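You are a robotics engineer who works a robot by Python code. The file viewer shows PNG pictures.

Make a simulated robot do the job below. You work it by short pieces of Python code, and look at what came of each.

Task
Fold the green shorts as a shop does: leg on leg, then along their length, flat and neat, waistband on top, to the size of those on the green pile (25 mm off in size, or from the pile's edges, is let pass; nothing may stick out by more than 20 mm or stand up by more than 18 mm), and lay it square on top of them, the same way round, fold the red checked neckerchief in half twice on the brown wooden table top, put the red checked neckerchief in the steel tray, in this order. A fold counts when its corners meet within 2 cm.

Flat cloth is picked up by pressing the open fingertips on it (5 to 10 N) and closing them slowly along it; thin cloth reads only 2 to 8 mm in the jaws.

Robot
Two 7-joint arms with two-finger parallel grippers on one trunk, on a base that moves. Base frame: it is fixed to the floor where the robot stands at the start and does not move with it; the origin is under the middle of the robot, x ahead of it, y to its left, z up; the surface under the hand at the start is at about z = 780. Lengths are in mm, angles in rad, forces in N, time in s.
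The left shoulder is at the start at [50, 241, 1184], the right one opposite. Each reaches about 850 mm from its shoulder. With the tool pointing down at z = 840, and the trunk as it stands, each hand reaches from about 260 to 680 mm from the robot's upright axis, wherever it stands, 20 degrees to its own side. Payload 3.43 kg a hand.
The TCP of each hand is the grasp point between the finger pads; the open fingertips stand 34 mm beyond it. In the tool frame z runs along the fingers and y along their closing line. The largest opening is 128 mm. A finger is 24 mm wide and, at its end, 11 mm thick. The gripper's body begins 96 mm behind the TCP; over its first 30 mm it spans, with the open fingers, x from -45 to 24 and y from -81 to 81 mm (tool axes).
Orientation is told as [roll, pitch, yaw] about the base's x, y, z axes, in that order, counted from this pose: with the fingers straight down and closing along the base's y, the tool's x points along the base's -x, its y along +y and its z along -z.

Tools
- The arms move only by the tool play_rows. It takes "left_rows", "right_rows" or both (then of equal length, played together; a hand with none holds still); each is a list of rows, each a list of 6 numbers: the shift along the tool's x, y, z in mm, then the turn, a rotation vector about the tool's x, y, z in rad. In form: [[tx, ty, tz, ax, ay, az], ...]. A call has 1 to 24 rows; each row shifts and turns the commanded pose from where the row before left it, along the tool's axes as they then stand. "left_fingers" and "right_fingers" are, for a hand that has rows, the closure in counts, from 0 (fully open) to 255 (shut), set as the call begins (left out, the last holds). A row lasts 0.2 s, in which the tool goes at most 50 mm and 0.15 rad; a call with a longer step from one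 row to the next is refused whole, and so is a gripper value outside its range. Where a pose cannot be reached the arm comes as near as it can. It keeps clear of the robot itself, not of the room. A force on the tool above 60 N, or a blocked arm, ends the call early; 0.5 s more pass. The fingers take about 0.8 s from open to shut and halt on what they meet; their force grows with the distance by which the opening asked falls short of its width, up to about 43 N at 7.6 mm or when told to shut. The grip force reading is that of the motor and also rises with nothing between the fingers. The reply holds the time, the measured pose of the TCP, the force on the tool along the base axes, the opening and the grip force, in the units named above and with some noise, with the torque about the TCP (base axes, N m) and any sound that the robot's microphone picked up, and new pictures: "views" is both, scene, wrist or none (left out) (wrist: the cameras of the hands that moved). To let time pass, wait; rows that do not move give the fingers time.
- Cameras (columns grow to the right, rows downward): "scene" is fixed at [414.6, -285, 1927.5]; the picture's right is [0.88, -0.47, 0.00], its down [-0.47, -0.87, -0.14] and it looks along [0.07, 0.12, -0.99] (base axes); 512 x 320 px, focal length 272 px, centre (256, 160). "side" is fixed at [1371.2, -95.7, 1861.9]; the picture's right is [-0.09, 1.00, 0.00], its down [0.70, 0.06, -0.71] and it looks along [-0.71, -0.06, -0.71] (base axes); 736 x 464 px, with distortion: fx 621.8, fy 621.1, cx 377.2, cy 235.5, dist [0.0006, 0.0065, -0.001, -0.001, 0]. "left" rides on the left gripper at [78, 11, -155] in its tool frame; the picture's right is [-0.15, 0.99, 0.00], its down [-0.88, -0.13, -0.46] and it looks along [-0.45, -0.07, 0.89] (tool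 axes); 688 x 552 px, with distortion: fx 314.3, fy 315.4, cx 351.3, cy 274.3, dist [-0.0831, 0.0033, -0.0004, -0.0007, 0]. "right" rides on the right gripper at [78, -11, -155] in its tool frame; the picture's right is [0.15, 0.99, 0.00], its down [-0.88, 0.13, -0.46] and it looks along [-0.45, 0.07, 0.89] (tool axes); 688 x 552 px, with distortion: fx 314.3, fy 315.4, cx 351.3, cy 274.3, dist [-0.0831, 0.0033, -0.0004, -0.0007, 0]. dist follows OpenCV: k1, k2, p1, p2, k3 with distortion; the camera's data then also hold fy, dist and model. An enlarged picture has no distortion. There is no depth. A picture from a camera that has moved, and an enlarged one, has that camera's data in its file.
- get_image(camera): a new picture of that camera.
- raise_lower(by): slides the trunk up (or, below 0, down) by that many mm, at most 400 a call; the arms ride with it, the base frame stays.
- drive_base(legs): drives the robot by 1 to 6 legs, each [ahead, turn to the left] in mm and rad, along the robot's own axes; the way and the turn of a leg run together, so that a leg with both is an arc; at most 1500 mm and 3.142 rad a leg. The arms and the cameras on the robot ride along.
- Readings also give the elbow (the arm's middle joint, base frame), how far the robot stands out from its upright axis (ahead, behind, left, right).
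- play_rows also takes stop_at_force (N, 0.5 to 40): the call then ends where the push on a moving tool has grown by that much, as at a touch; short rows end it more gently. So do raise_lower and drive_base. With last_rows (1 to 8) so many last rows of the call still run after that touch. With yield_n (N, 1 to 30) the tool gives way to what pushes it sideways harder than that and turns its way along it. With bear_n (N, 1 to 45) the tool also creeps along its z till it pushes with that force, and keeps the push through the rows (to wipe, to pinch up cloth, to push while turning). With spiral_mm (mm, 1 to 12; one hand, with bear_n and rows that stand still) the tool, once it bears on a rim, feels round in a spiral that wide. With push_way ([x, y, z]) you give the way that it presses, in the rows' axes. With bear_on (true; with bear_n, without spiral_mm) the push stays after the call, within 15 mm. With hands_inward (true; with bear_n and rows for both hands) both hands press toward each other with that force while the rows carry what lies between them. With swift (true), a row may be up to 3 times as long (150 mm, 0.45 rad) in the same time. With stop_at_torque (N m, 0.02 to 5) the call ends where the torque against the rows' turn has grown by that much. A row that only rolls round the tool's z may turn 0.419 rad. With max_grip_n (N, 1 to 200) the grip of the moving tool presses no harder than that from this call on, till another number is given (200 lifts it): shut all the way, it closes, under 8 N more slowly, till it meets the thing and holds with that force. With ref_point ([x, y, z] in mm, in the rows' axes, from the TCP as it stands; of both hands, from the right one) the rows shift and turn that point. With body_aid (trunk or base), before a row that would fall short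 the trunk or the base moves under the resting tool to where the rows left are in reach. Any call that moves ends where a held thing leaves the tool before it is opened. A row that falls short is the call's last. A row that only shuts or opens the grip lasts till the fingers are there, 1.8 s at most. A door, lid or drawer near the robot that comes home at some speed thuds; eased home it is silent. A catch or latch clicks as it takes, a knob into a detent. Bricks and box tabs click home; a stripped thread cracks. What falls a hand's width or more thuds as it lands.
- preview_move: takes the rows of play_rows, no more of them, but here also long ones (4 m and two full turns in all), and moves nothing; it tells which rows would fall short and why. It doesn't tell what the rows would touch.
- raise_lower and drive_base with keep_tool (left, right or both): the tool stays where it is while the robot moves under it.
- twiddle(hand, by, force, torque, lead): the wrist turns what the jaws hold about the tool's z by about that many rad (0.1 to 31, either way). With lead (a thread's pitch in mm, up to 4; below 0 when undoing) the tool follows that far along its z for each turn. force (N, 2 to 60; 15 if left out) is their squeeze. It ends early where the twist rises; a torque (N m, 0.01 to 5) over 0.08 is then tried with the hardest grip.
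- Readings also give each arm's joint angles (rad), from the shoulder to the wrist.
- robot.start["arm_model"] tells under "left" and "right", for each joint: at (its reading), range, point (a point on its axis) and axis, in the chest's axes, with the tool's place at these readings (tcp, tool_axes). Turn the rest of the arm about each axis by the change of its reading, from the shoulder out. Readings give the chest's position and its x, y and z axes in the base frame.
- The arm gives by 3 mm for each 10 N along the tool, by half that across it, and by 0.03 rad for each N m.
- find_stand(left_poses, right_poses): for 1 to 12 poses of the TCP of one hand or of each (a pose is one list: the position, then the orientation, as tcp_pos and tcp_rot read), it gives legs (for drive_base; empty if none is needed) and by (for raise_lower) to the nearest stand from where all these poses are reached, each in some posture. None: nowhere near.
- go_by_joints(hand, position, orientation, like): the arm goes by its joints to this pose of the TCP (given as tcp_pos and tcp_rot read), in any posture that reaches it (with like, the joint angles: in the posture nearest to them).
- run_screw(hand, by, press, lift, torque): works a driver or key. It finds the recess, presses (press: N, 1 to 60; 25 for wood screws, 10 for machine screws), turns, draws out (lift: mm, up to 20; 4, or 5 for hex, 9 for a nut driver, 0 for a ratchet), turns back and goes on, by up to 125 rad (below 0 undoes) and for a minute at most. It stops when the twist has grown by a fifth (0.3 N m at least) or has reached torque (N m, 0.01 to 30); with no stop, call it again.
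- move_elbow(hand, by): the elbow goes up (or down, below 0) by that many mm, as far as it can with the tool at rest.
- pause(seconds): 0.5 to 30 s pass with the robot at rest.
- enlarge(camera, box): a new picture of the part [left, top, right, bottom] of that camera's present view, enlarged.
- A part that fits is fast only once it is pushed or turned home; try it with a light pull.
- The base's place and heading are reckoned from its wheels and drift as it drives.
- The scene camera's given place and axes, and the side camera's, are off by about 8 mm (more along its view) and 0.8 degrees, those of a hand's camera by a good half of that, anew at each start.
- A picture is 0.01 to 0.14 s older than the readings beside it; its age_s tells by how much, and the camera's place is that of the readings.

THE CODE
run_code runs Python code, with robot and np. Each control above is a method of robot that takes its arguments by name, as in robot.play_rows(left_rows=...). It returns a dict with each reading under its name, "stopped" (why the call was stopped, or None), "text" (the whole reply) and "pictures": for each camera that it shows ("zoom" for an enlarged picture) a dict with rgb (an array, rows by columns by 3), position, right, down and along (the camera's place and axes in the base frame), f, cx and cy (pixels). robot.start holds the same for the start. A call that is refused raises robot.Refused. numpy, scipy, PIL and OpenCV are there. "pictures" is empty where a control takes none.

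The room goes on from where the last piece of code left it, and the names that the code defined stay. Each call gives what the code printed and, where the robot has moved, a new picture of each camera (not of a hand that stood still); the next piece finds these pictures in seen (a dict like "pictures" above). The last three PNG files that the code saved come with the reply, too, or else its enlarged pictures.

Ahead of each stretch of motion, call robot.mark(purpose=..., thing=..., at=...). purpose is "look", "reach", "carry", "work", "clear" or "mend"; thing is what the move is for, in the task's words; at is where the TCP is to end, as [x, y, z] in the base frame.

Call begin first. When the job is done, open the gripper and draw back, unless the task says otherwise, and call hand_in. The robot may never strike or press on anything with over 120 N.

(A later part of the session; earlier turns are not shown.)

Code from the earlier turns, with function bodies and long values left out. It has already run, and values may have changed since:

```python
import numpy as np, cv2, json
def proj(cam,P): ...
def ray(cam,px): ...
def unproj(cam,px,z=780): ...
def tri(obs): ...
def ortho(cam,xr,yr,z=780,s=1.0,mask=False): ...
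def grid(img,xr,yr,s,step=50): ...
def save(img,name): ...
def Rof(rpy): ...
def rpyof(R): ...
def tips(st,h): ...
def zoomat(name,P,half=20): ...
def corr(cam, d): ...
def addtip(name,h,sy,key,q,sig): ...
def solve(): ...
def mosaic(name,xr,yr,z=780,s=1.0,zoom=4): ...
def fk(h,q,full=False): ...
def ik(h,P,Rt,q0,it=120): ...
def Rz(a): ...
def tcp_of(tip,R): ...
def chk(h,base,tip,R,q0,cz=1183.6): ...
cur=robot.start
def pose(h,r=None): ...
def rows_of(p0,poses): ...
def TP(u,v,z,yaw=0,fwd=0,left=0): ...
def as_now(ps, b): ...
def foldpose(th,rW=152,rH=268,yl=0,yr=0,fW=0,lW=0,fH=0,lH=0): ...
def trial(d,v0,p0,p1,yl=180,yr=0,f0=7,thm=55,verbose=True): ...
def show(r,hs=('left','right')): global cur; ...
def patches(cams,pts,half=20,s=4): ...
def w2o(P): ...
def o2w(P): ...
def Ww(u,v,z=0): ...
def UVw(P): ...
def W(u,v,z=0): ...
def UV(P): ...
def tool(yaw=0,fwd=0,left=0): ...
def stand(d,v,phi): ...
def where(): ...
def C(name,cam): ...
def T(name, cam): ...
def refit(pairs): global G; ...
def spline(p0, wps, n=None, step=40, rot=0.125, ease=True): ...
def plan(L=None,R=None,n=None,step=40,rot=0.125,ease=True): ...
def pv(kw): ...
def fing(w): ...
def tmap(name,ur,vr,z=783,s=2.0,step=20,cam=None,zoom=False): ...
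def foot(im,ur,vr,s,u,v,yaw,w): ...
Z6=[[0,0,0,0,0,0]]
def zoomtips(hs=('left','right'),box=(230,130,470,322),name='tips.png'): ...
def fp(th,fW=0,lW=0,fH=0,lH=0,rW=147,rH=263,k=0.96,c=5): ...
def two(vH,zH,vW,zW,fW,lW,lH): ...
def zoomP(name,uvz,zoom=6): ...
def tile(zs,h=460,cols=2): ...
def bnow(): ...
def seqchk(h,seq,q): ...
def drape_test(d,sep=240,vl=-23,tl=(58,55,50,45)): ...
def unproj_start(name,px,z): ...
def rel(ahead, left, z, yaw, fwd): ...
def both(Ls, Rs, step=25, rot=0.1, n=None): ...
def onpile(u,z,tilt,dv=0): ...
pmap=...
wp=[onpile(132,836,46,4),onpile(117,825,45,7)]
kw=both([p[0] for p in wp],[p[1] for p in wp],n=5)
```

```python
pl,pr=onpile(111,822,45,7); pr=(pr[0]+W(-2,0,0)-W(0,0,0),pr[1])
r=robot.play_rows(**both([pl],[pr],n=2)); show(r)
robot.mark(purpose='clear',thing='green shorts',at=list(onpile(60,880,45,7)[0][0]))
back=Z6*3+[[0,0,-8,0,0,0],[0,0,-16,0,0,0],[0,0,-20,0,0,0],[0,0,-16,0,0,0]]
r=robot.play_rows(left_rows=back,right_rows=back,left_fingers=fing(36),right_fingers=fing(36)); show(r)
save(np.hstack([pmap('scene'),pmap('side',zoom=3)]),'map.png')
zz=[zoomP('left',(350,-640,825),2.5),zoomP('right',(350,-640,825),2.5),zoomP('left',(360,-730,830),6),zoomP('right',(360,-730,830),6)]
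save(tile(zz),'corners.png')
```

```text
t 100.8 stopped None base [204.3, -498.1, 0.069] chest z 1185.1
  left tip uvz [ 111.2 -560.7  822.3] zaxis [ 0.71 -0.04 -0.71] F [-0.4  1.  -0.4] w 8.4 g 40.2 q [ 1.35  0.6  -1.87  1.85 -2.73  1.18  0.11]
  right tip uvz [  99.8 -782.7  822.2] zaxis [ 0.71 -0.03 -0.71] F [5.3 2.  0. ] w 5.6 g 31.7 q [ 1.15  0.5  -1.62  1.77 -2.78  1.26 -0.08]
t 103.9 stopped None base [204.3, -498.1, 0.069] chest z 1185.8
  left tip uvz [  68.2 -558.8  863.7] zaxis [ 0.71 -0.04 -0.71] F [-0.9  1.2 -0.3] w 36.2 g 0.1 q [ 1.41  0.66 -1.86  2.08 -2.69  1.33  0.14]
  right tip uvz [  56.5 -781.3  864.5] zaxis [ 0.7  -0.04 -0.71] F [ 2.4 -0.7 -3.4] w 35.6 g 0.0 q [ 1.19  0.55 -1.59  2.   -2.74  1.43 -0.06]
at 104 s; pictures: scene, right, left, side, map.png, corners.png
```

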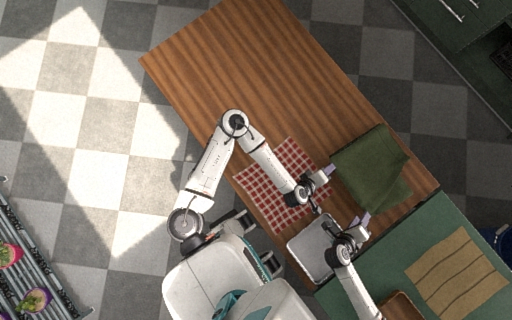

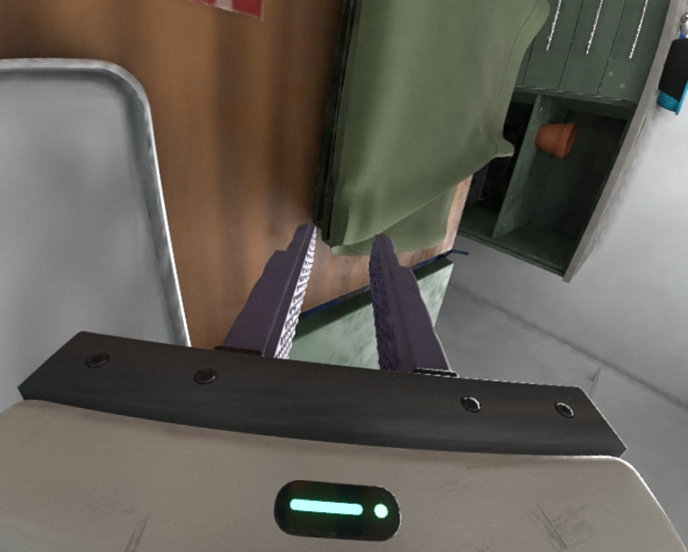

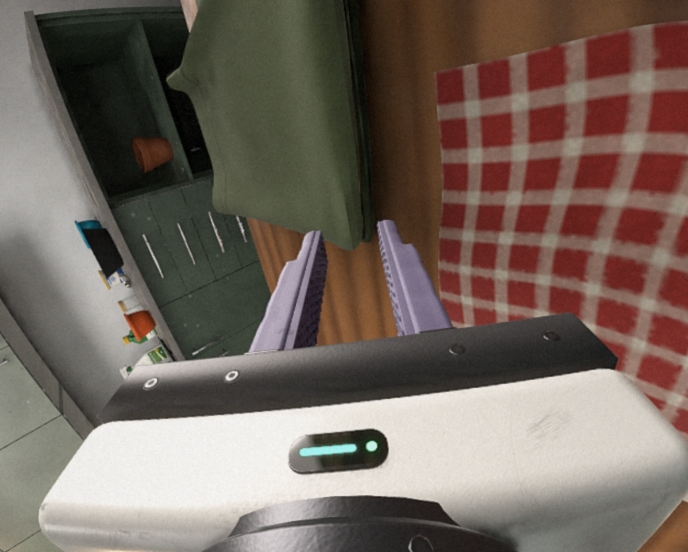

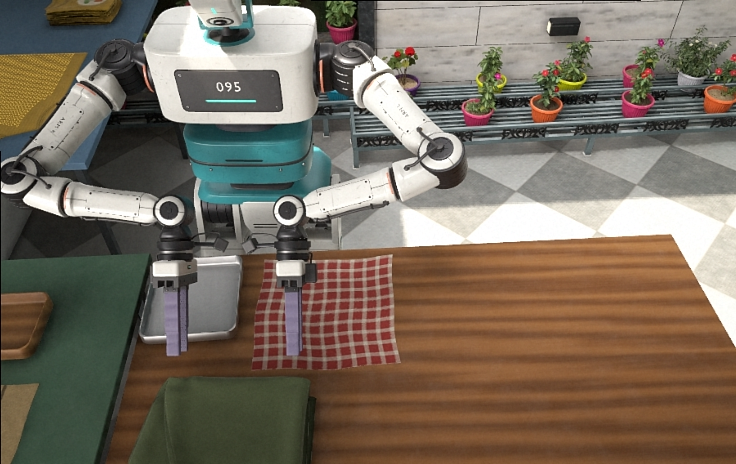

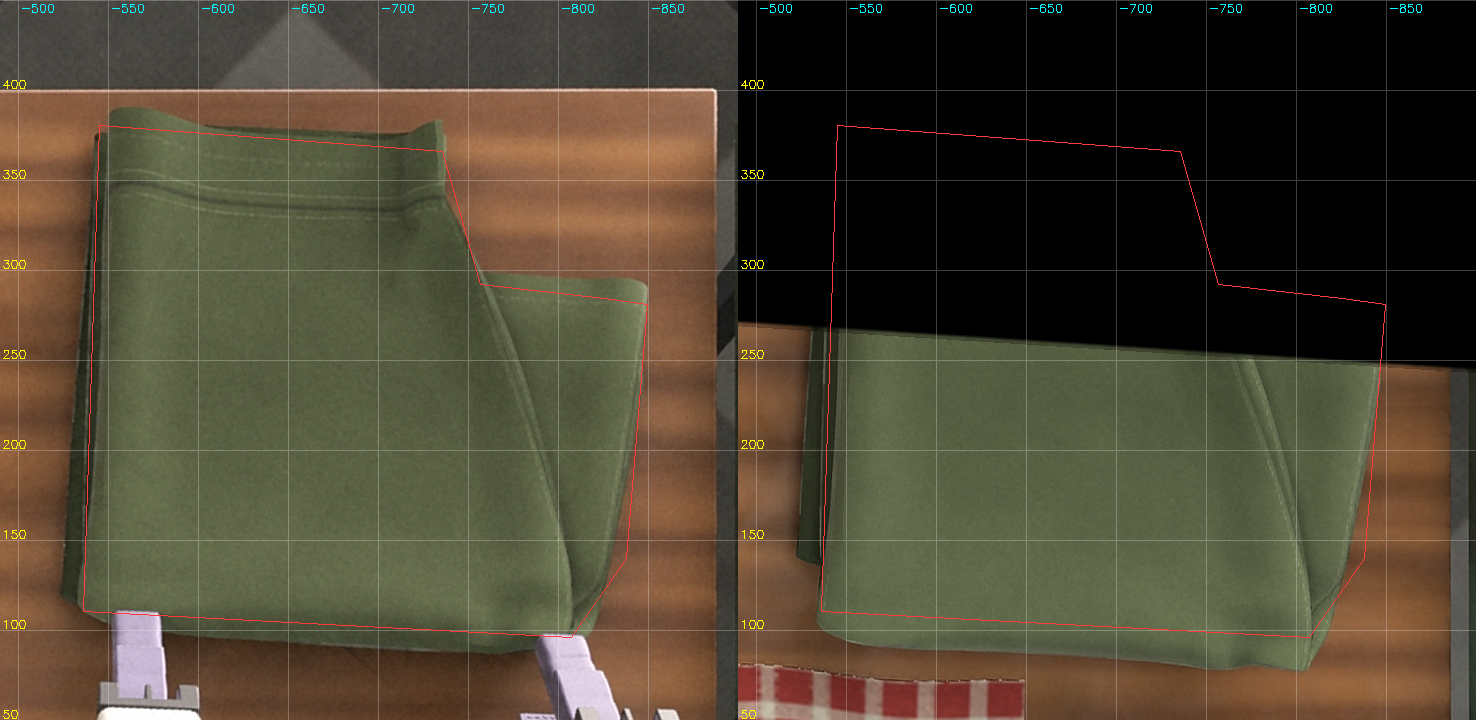

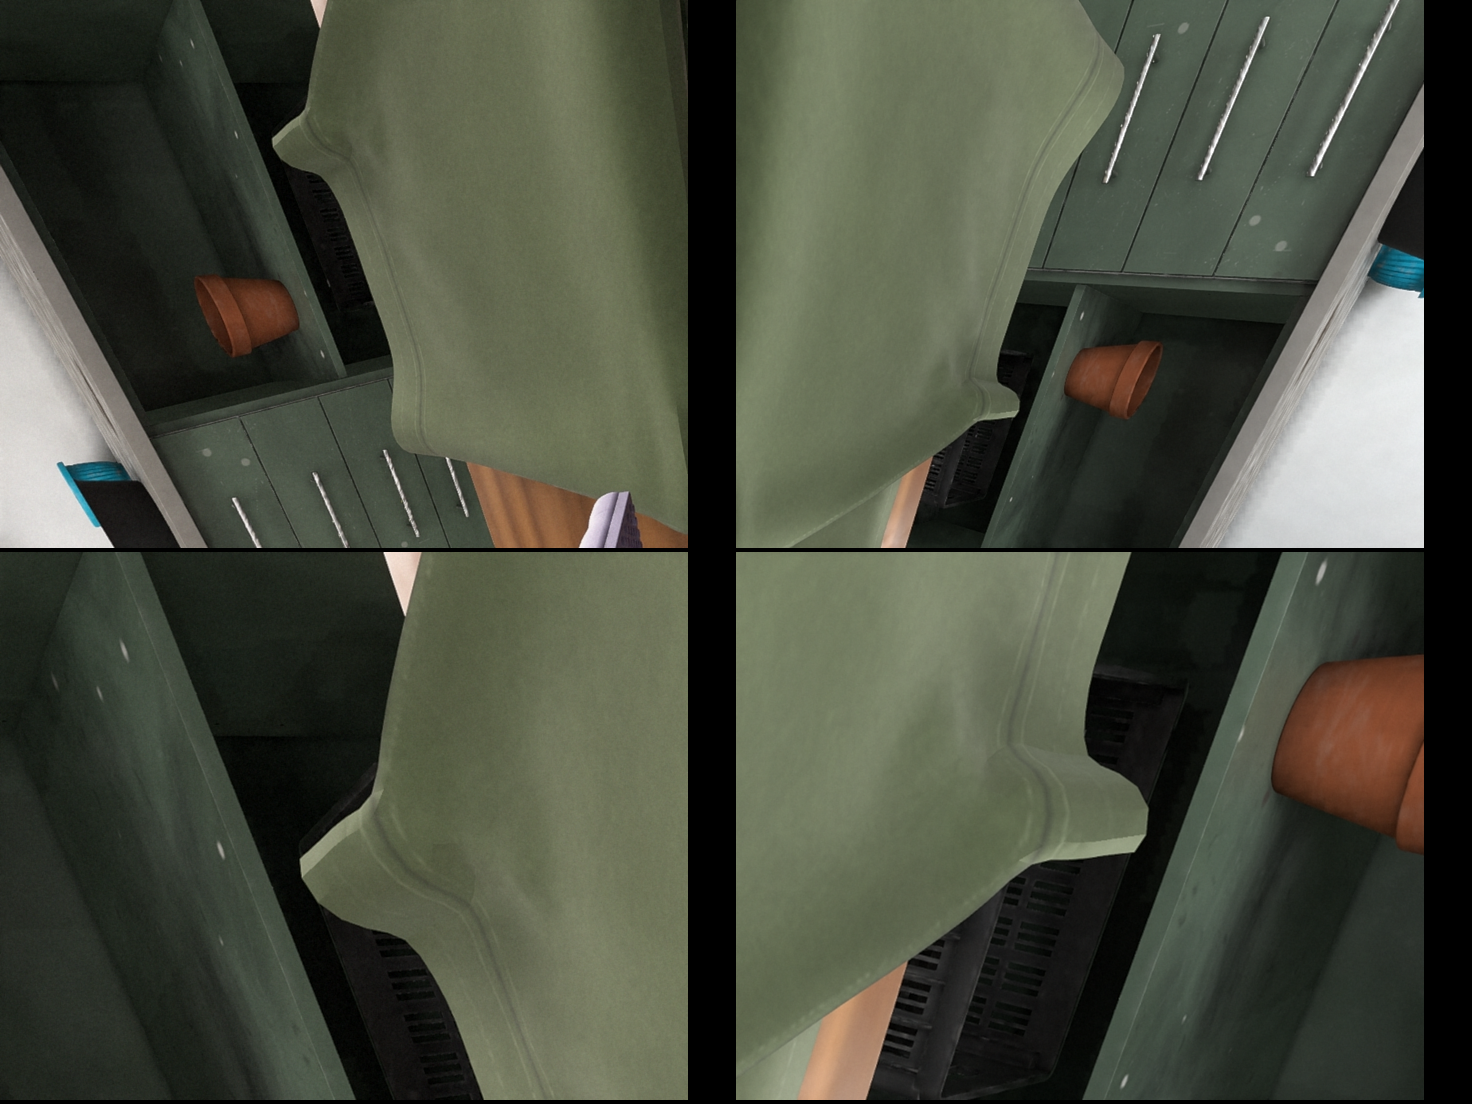

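```python
print('tip',tri([(zz[2],(301,310)),(zz[3],(411,280))]))
print('kink base',tri([(zz[2],(470,353)),(zz[3],(274,193))]))
print('seam loop',tri([(zz[2],(368,270)),(zz[3],(311,273))]))
print('centre fold top',tri([(zz[0],(393,425)),(zz[1],(388,72))]))
def views(name,ur,vr,z,zoom):
    cam=robot.get_image(camera=name)['pictures'][name]; c=T(name,cam); h,w=cam['rgb'].shape[:2]
    Cn=proj(c,np.array([[x,y,z] for x in ur for y in vr])); l,t=np.maximum(Cn.min(0),0); r_,b=np.minimum(Cn.max(0),[w,h]); tw,th=w/zoom,h/zoom
    nx=1+max(0,int(np.ceil((r_-l-tw)/(tw*0.85)))); ny=1+max(0,int(np.ceil((b-t-th)/(th*0.85)))); out=[]
    for cx in np.linspace(l,max(l,r_-tw),nx):
        for cy in np.linspace(t,max(t,b-th),ny):
            x0=int(min(cx,w-tw)); y0=int(min(cy,h-th))
            out.append(T(name,robot.enlarge(camera=name,box=[x0,y0,int(x0+tw),int(y0+th)])['pictures']['zoom']))
    return out
def hp(vs,ur,vr,z,s,s1=1.2,s2=5):
    acc=None
    for c in vs:
        im,m=ortho(c,ur,vr,z,s,mask=True); g=np.log(im.astype(np.float32).mean(2)+5); mf=m.astype(np.float32)
        f=lambda sg: cv2.GaussianBlur(g*mf,(0,0),sg*s)/np.maximum(cv2.GaussianBlur(mf,(0,0),sg*s),1e-3)
        d=np.clip(f(s1)-f(s2),-0.03,0.03)*mf
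        if acc is None: acc=[d,mf]
        else: acc=[acc[0]+d,acc[1]+mf]
    return acc[0]/np.maximum(acc[1],1),acc[1]>0
def sweep(VS,ur,vr,zs,s=0.8,win=9):
    S=[]
    for z in zs:
        H=[hp(v,ur,vr,z,s) for v in VS]; sc=0;n=0
        B=lambda a: cv2.GaussianBlur(a,(0,0),win*s)
        for i in range(len(H)):
            for j in range(i):
                m=(H[i][1]&H[j][1]).astype(np.float32); a,b=H[i][0]*m,H[j][0]*m
                sc=sc+m*B(a*b)/np.sqrt(B(a*a)*B(b*b)+1e-14); n=n+m
        S.append(sc/np.maximum(n,1))
    S=np.array(S); return zs[S.argmax(0)],S.max(0)
def hmap(names,ur=(70,410),vr=(-870,-510),zs=np.arange(796,852,1.5),s=0.8):
    VS=[views(n,ur,vr,820,{'scene':6,'side':4}.get(n,2.5)) for n in names]
    Hh,Q=sweep(VS,ur,vr,zs,s)
    im=cv2.applyColorMap(((Hh-zs[0])/(zs[-1]-zs[0])*255).astype(np.uint8),cv2.COLORMAP_JET)[...,::-1].copy(); im[Q<0.3]=0
    im=grid(cv2.resize(im,None,fx=3,fy=3,interpolation=cv2.INTER_NEAREST),ur,vr,3*s,50)
    for u in range(ur[0]+20,ur[1],25):
        for v in range(vr[0]+20,vr[1],25):
            i,j=int((ur[1]-u)*s),int((vr[1]-v)*s)
            if Q[i,j]>0.3: cv2.putText(im,str(int(Hh[i,j])),(3*j-12,3*i+4),0,0.38,(0,0,0),1)
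    return im
save(hmap(['scene','left','right','side']),'height.png')
```

```text
tip [ 343.56 -723.86  851.86]
kink base [ 330.38 -711.14  822.08]
seam loop [ 311.74 -724.03  844.18]
centre fold top [ 306.69 -580.81  857.86]
at 104 s; pictures: height.png
```

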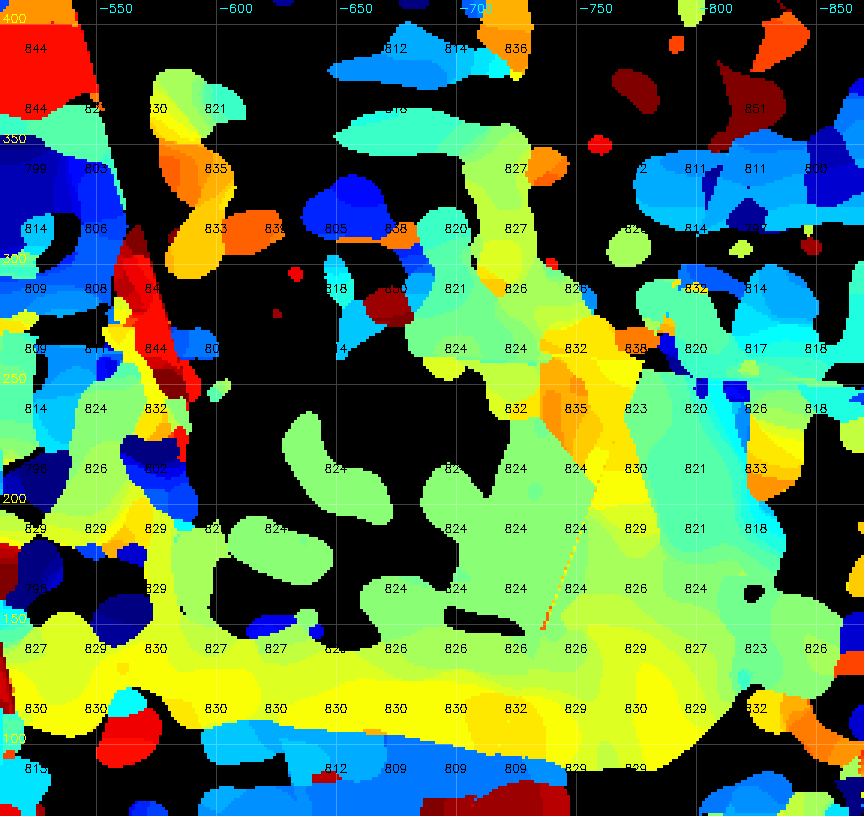

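```python
zs1=zoomP('scene',(360,-725,830),12); zs2=zoomP('scene',(360,-565,830),12)
zl2=zoomP('left',(360,-565,830),6); zr2=zoomP('right',(360,-565,830),6)
save(tile([zs1,zs2,zl2,zr2]),'corners2.png')
sc=T('scene',seen['scene'])
def via(c,P): return (c,proj(c,np.array(P,float)))
for nm,P,obs in[('tip',(384,-733,815),[(zz[2],(301,310)),(zz[3],(411,280))]),('seam loop',(341,-733,815),[(zz[2],(368,270)),(zz[3],(311,273))]),('kink base',(333,-712,815),[(zz[2],(470,353)),(zz[3],(274,193))]),('cfold',(391,-565,815),[(zz[0],(393,425)),(zz[1],(388,72))])]:
    print(nm,[tri([via(sc,P),o]).round(1) for o in obs])
```

```text
tip [array([ 368.2, -727.9,  843.9]), array([ 368.6, -726. ,  843.3])]
seam loop [array([ 328.5, -727.6,  839.9]), array([ 330.6, -726.9,  835.3])]
kink base [array([ 328.8, -710.5,  823.3]), array([ 329.7, -710.9,  821.7])]
cfold [array([ 383. , -567.5,  831.4]), array([ 379.9, -561. ,  832.4])]
at 104 s; pictures: corners2.png
```

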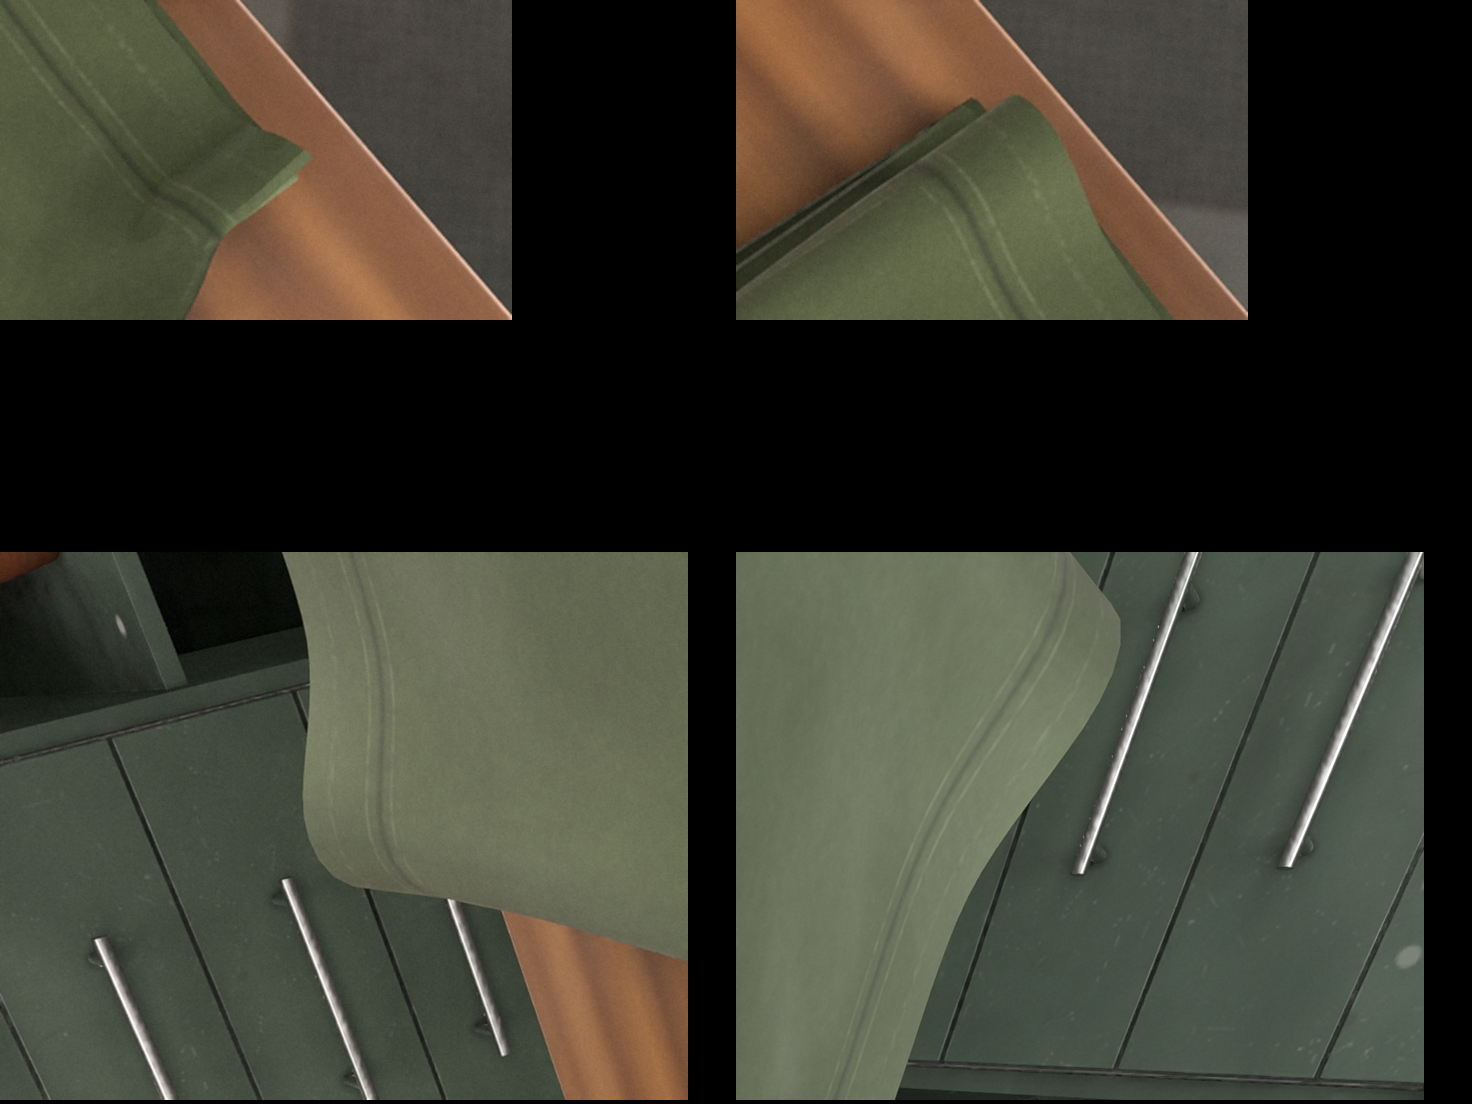

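```python
d_,v_,p_=where(); Dst=stand(d_,v_,41)
def rode(h,b):
    # pose of hand h after riding to stand b
    x,y,hd=cur['robot x, y, heading']; P,R=pose(h); B=Rz(b[2]-hd)
    return np.array([b[0],b[1],0])+B@(P-np.array([x,y,0])),B@R
R=[TP(250,-600,930,-25,25),TP(364,-700,852,0,15),TP(364,-720,815,0,15)]
pv(dict(right_rows=rows_of(pose('right'),[as_now(p,Dst) for p in R])))
print(UV(rode('left',Dst)[0]),UV(rode('right',Dst)[0]))
robot.mark(purpose='reach',thing='green shorts',at=list(R[-1][0]))
r=robot.drive_base(legs=[[0,float(np.radians(41-p_))]]); show(r); print(where())
known={'nFL':(658.3,-110.6,780),'nFR':(701.9,-409.5,780),'nNL':(357.9,-148.4,780),'nNR':(401,-447.1,780)}
save(patches([(n,robot.get_image(camera=n)['pictures'][n]) for n in ('left','right','scene','side')],known,half=25,s=4),'chk.png')
```

```text
preview 3 rows 353.6 0.723 every row is in reach
[-180.96 -214.51  887.7 ] [ -30.81 -379.07  888.7 ]
t 106.9 stopped None base [199.0, -501.5, 0.837] chest z 1185.8
  left tip uvz [-154.5 -202.7  863.6] zaxis [ 0.53  0.47 -0.71] F [-0.2 -0.8 -0.5] w 36.2 g 0.0 q [ 1.41  0.66 -1.85  2.07 -2.69  1.33  0.14]
  right tip uvz [  -7.8 -371.2  864. ] zaxis [ 0.53  0.46 -0.71] F [ 0.1  0.3 -3.7] w 35.6 g 0.0 q [ 1.19  0.55 -1.59  1.99 -2.74  1.43 -0.06]
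[ 208.99 -658.15   39.67]
at 107 s; pictures: scene, right, left, side, chk.png
```

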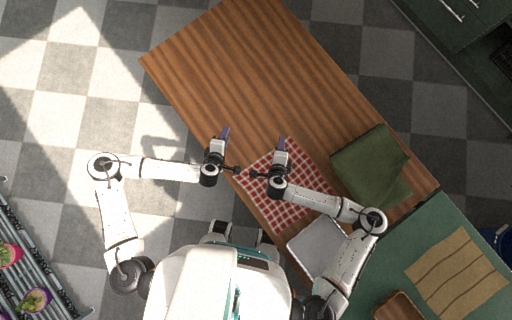

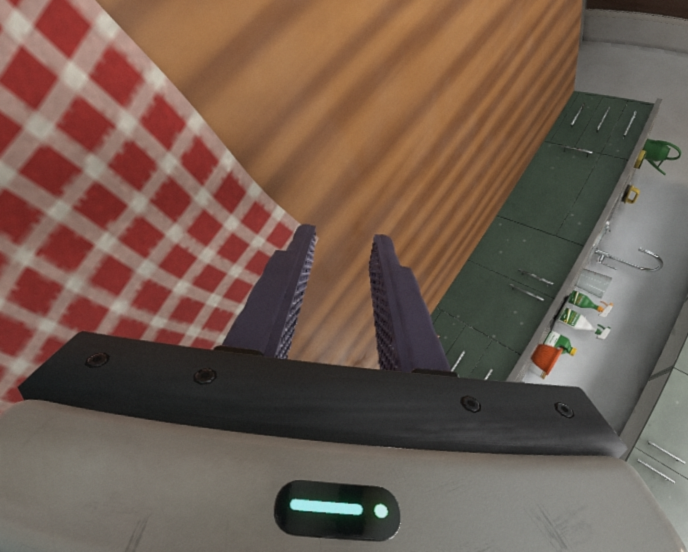

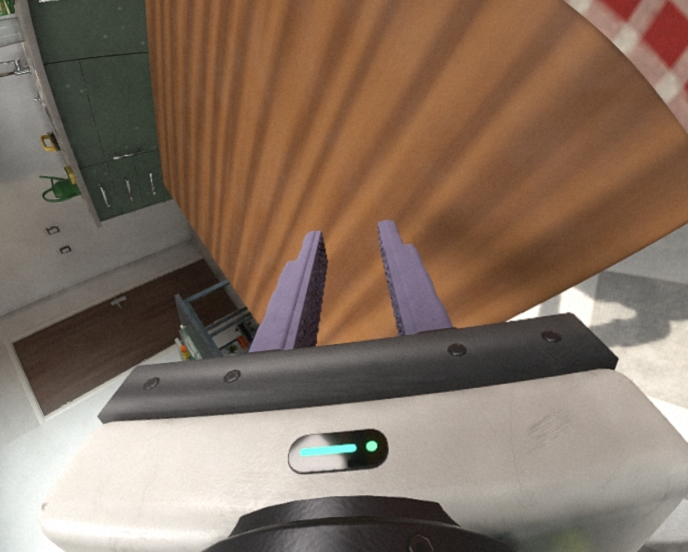

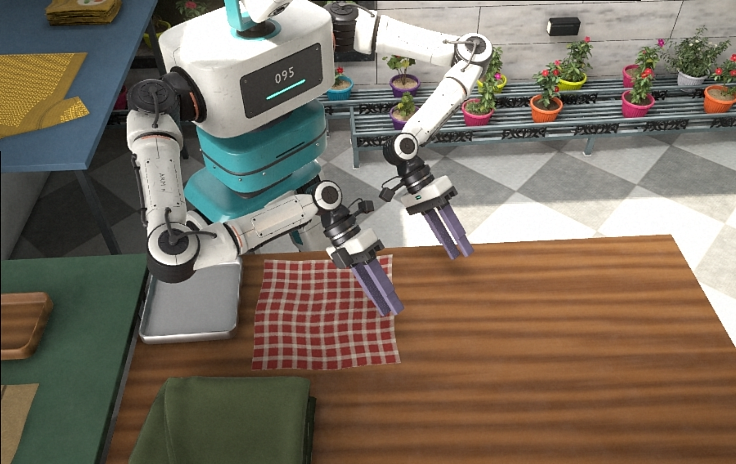

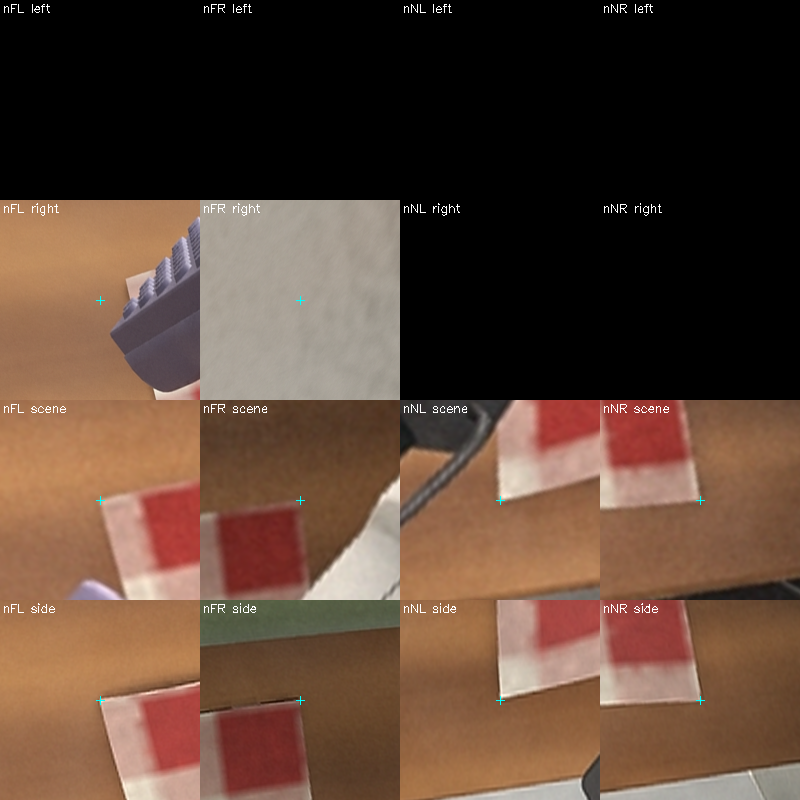

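```python
bw=o2w([*cur['robot x, y, heading'][:2],0])[:2]
refit([((658.3,-110.6),(663.8,-117.1)),(bw,bw)])
def tipcheck(hs=('left','right'),cams=('side','scene'),name='tipchk.png'):
    rows=[]
    for cn in cams:
        row=[]
        for h in hs:
            Tp={k:UV(v) for k,v in tips(cur,h).items()}; c0=np.mean(list(Tp.values()),0)
            z=zoomP(cn,c0,8 if cn=='side' else 9); im=np.zeros((461,736,3),np.uint8)
            k=1 if cn=='side' else 1.43
            a=cv2.resize(z['rgb'],None,fx=k,fy=k,interpolation=cv2.INTER_CUBIC)[:461,:736]; im[:a.shape[0],:a.shape[1]]=a
            for sy in(-1,1):
                q=proj(z,np.array([Tp[(-1,sy,0)],Tp[(1,sy,0)],Tp[(1,sy,1)],Tp[(-1,sy,1)]]))*k
                cv2.polylines(im,[q.astype(np.int32)],True,(0,255,0),1)
            row.append(im)
        rows.append(np.hstack(row))
    save(np.vstack(rows),name)
tipcheck(); print(where())
```

```text
G [34.25 -6.85] -1.1 res [-0.1 -0.1  0.1  0.1]
[ 209.15 -658.24   40.46]
at 107 s; pictures: tipchk.png
```

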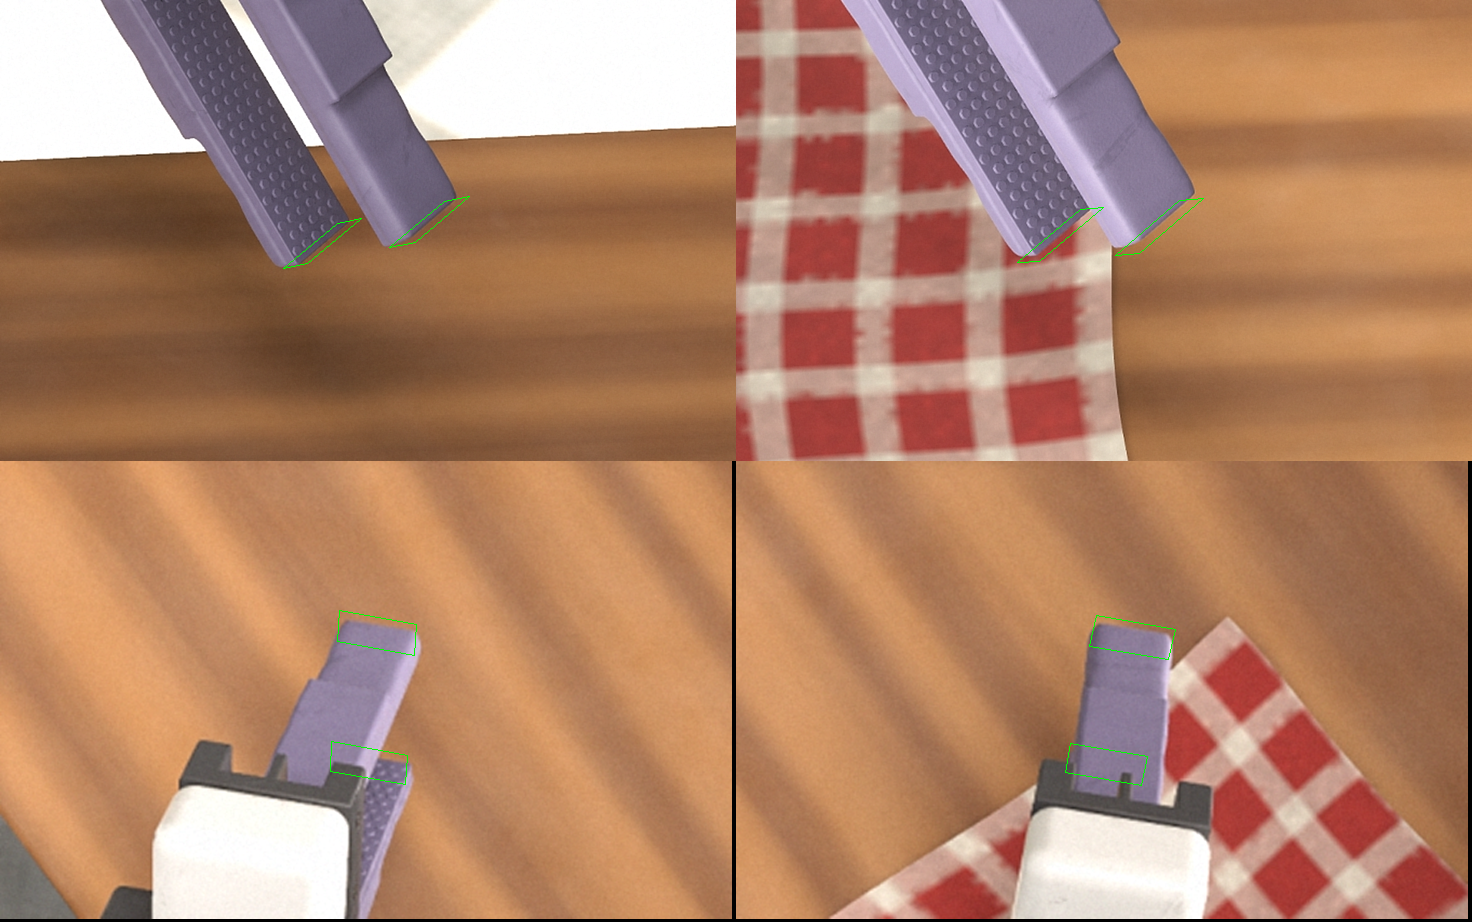

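```python
R=[TP(170,-520,915,-35,28,12),TP(364,-694,866,0,15)]
kw=plan(R=R,step=38)
full={'right_rows':kw['right_rows']+rows_of(R[-1],[TP(364,-720,812,0,15)])}
if pv(full):
    r=robot.play_rows(**kw,right_fingers=fing(13)); show(r,['right'])
    zz=[zoomP('right',(350,-720,830),3),zoomP('scene',(350,-720,830),8)]
    save(tile(zz),'corners.png')
    print(proj(zz[0],np.array([[368.4,-727,843.5],[329,-711,822],[329,-727,837]])))
```

```text
preview 18 rows 59.9 0.098 every row is in reach
t 110.7 stopped None base [199.0, -501.5, 0.837] chest z 1185.0
  right tip uvz [ 363.8 -693.6  866.6] zaxis [ 0.26 -0.   -0.97] F [-0.6 -1.   0.1] w 12.6 g 0.0 q [ 1.44  0.81 -1.52  0.6  -1.72  1.25 -2.62]
[[311.07 375.85]
 [399.79 192.68]
 [320.61 208.62]]
at 111 s; pictures: scene, right, side, corners.png
```

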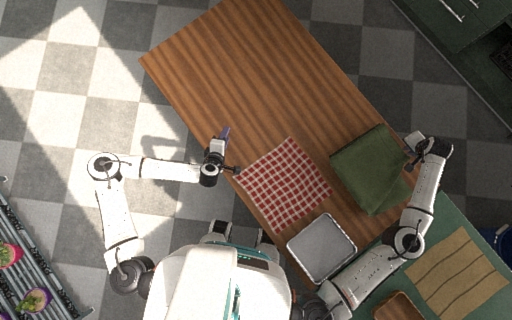

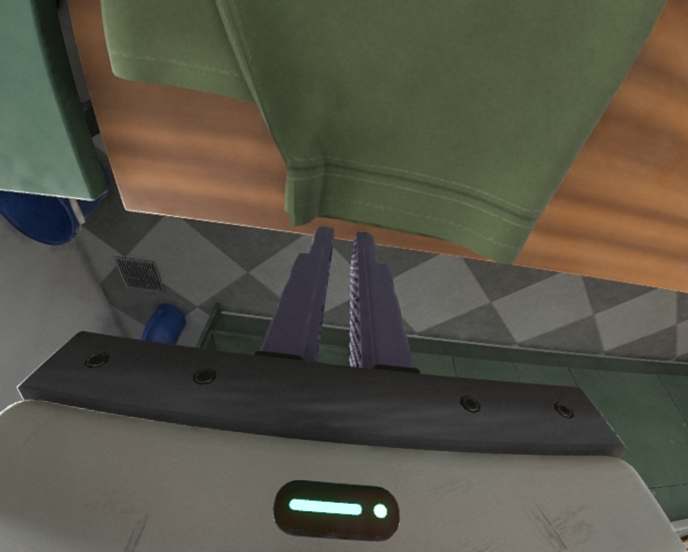

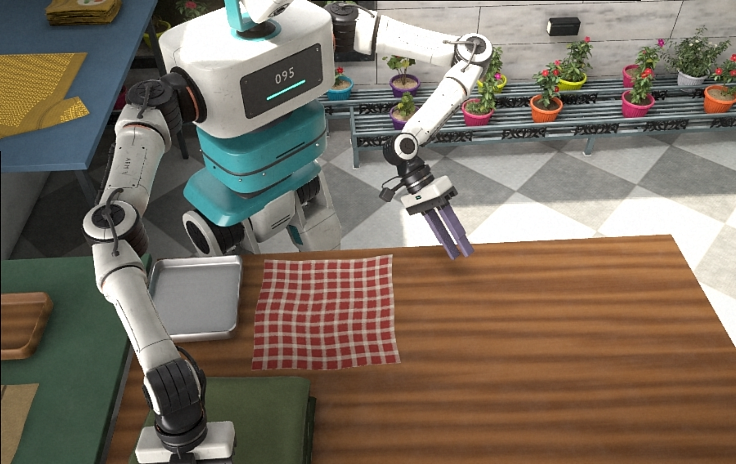

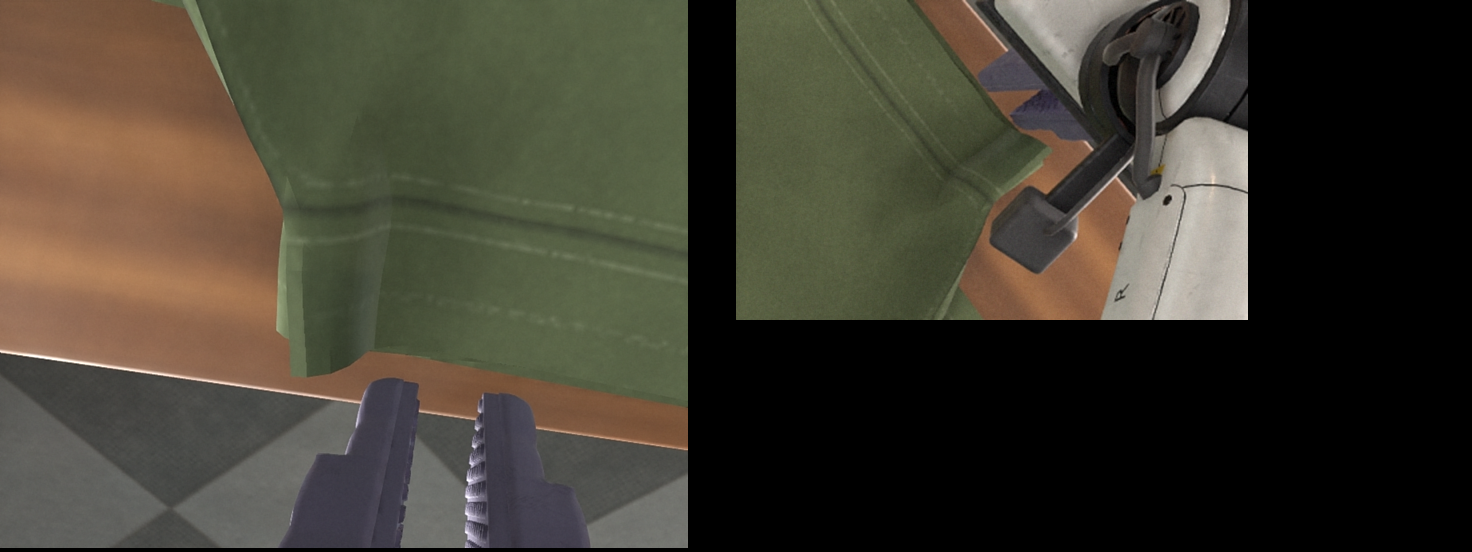

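```python
R=[TP(364,-700,851,0,15,2),TP(364,-706,841,0,15,3),TP(364,-715,833,0,15,4),TP(364,-723,826,0,15,5),TP(364,-726,821,0,15,6)]
robot.mark(purpose='work',thing='green shorts',at=list(R[-1][0]))
r=robot.play_rows(right_rows=rows_of(pose('right'),R)); show(r,['right'])
r=robot.play_rows(right_rows=Z6*10,bear_n=15); show(r,['right'])
zz=[zoomP('right',(350,-720,820),3),zoomP('scene',(350,-720,820),8)]
save(tile(zz),'corners.png')
```

```text
t 112.1 stopped None base [199.0, -501.5, 0.839] chest z 1185.0
  right tip uvz [ 364.5 -725.9  821.9] zaxis [ 0.27  0.09 -0.96] F [1.8 0.2 1.3] w 12.6 g 0.1 q [ 1.31  0.93 -1.45  0.65 -1.61  1.1  -2.69]
t 114.2 stopped None base [199.0, -501.5, 0.837] chest z 1185.0
  right tip uvz [ 365.6 -725.5  820.4] zaxis [ 0.26  0.09 -0.96] F [-3.7 -1.6 14.4] w 12.6 g 0.1 q [ 1.31  0.9  -1.45  0.6  -1.61  1.11 -2.72]
at 114 s; pictures: scene, right, side, corners.png
```

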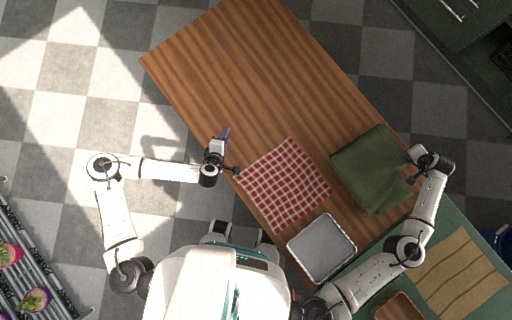

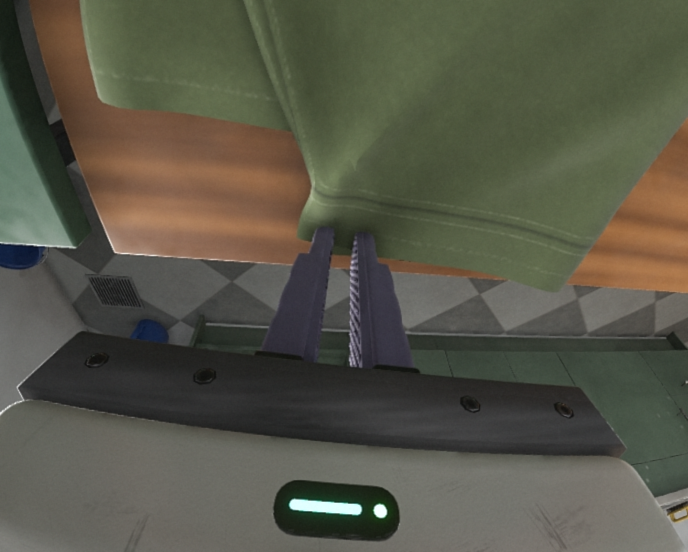

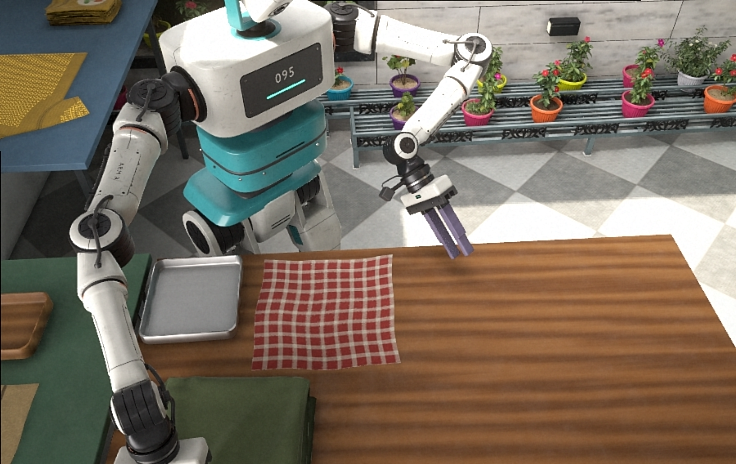

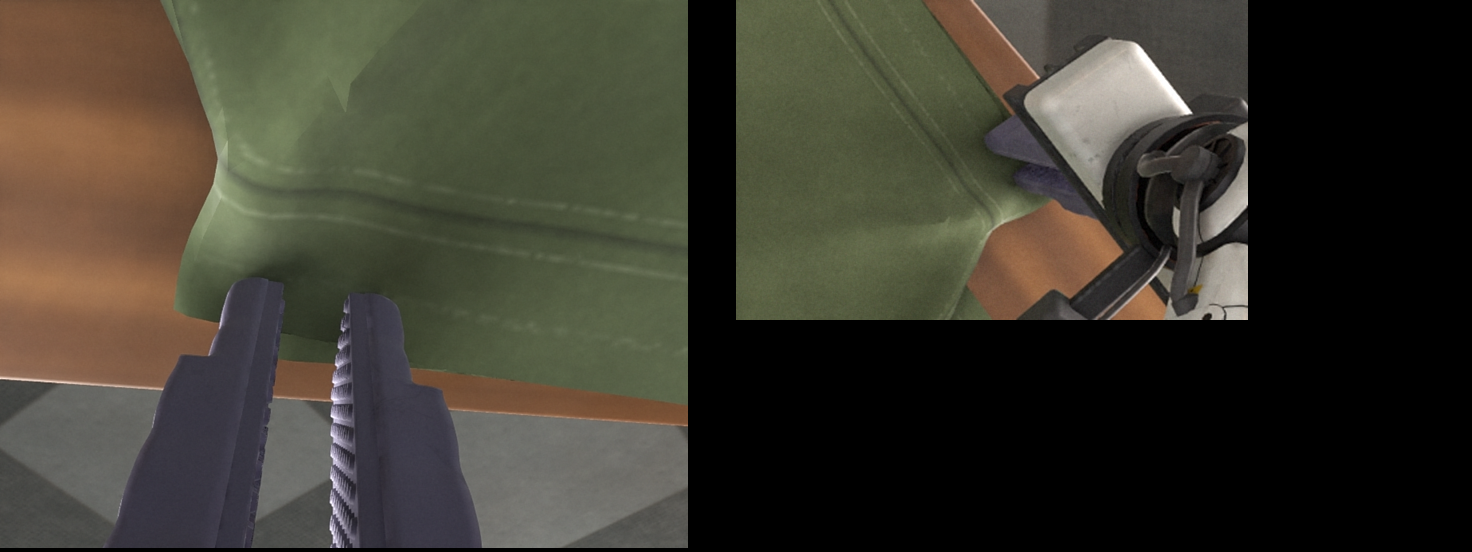

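```python
R=[TP(364,-725,828,0,15,6),TP(363,-720,848,0,15,5),TP(362,-712,866,0,15,4)]
robot.mark(purpose='clear',thing='green shorts',at=list(R[-1][0]))
r=robot.play_rows(right_rows=rows_of(pose('right'),R)); show(r,['right'])
zz=[zoomP('right',(350,-720,830),3),zoomP('scene',(350,-720,830),10),zoomP('left',(350,-720,830),10)]
save(tile(zz),'corners.png')
for z in zz: print(proj(z,np.array([[368.4,-727,843.5],[329,-711,822],[329,-727,837]])))
```

```text
t 115.3 stopped None base [199.0, -501.5, 0.837] chest z 1184.9
  right tip uvz [ 363.1 -712.7  858.4] zaxis [ 0.26  0.06 -0.96] F [ 0.2 -1.3 -1.8] w 12.6 g 0.1 q [ 1.4   0.91 -1.48  0.68 -1.67  1.2  -2.64]
[[310.13 376.67]
 [399.86 185.45]
 [326.75 206.52]]
[[324.54 145.16]
 [196.4  179.96]
 [241.84 206.24]]
[[  493.62  9983.71]
 [  276.62 11959.7 ]
 [  -31.59  9128.64]]
at 115 s; pictures: scene, right, side, corners.png
```

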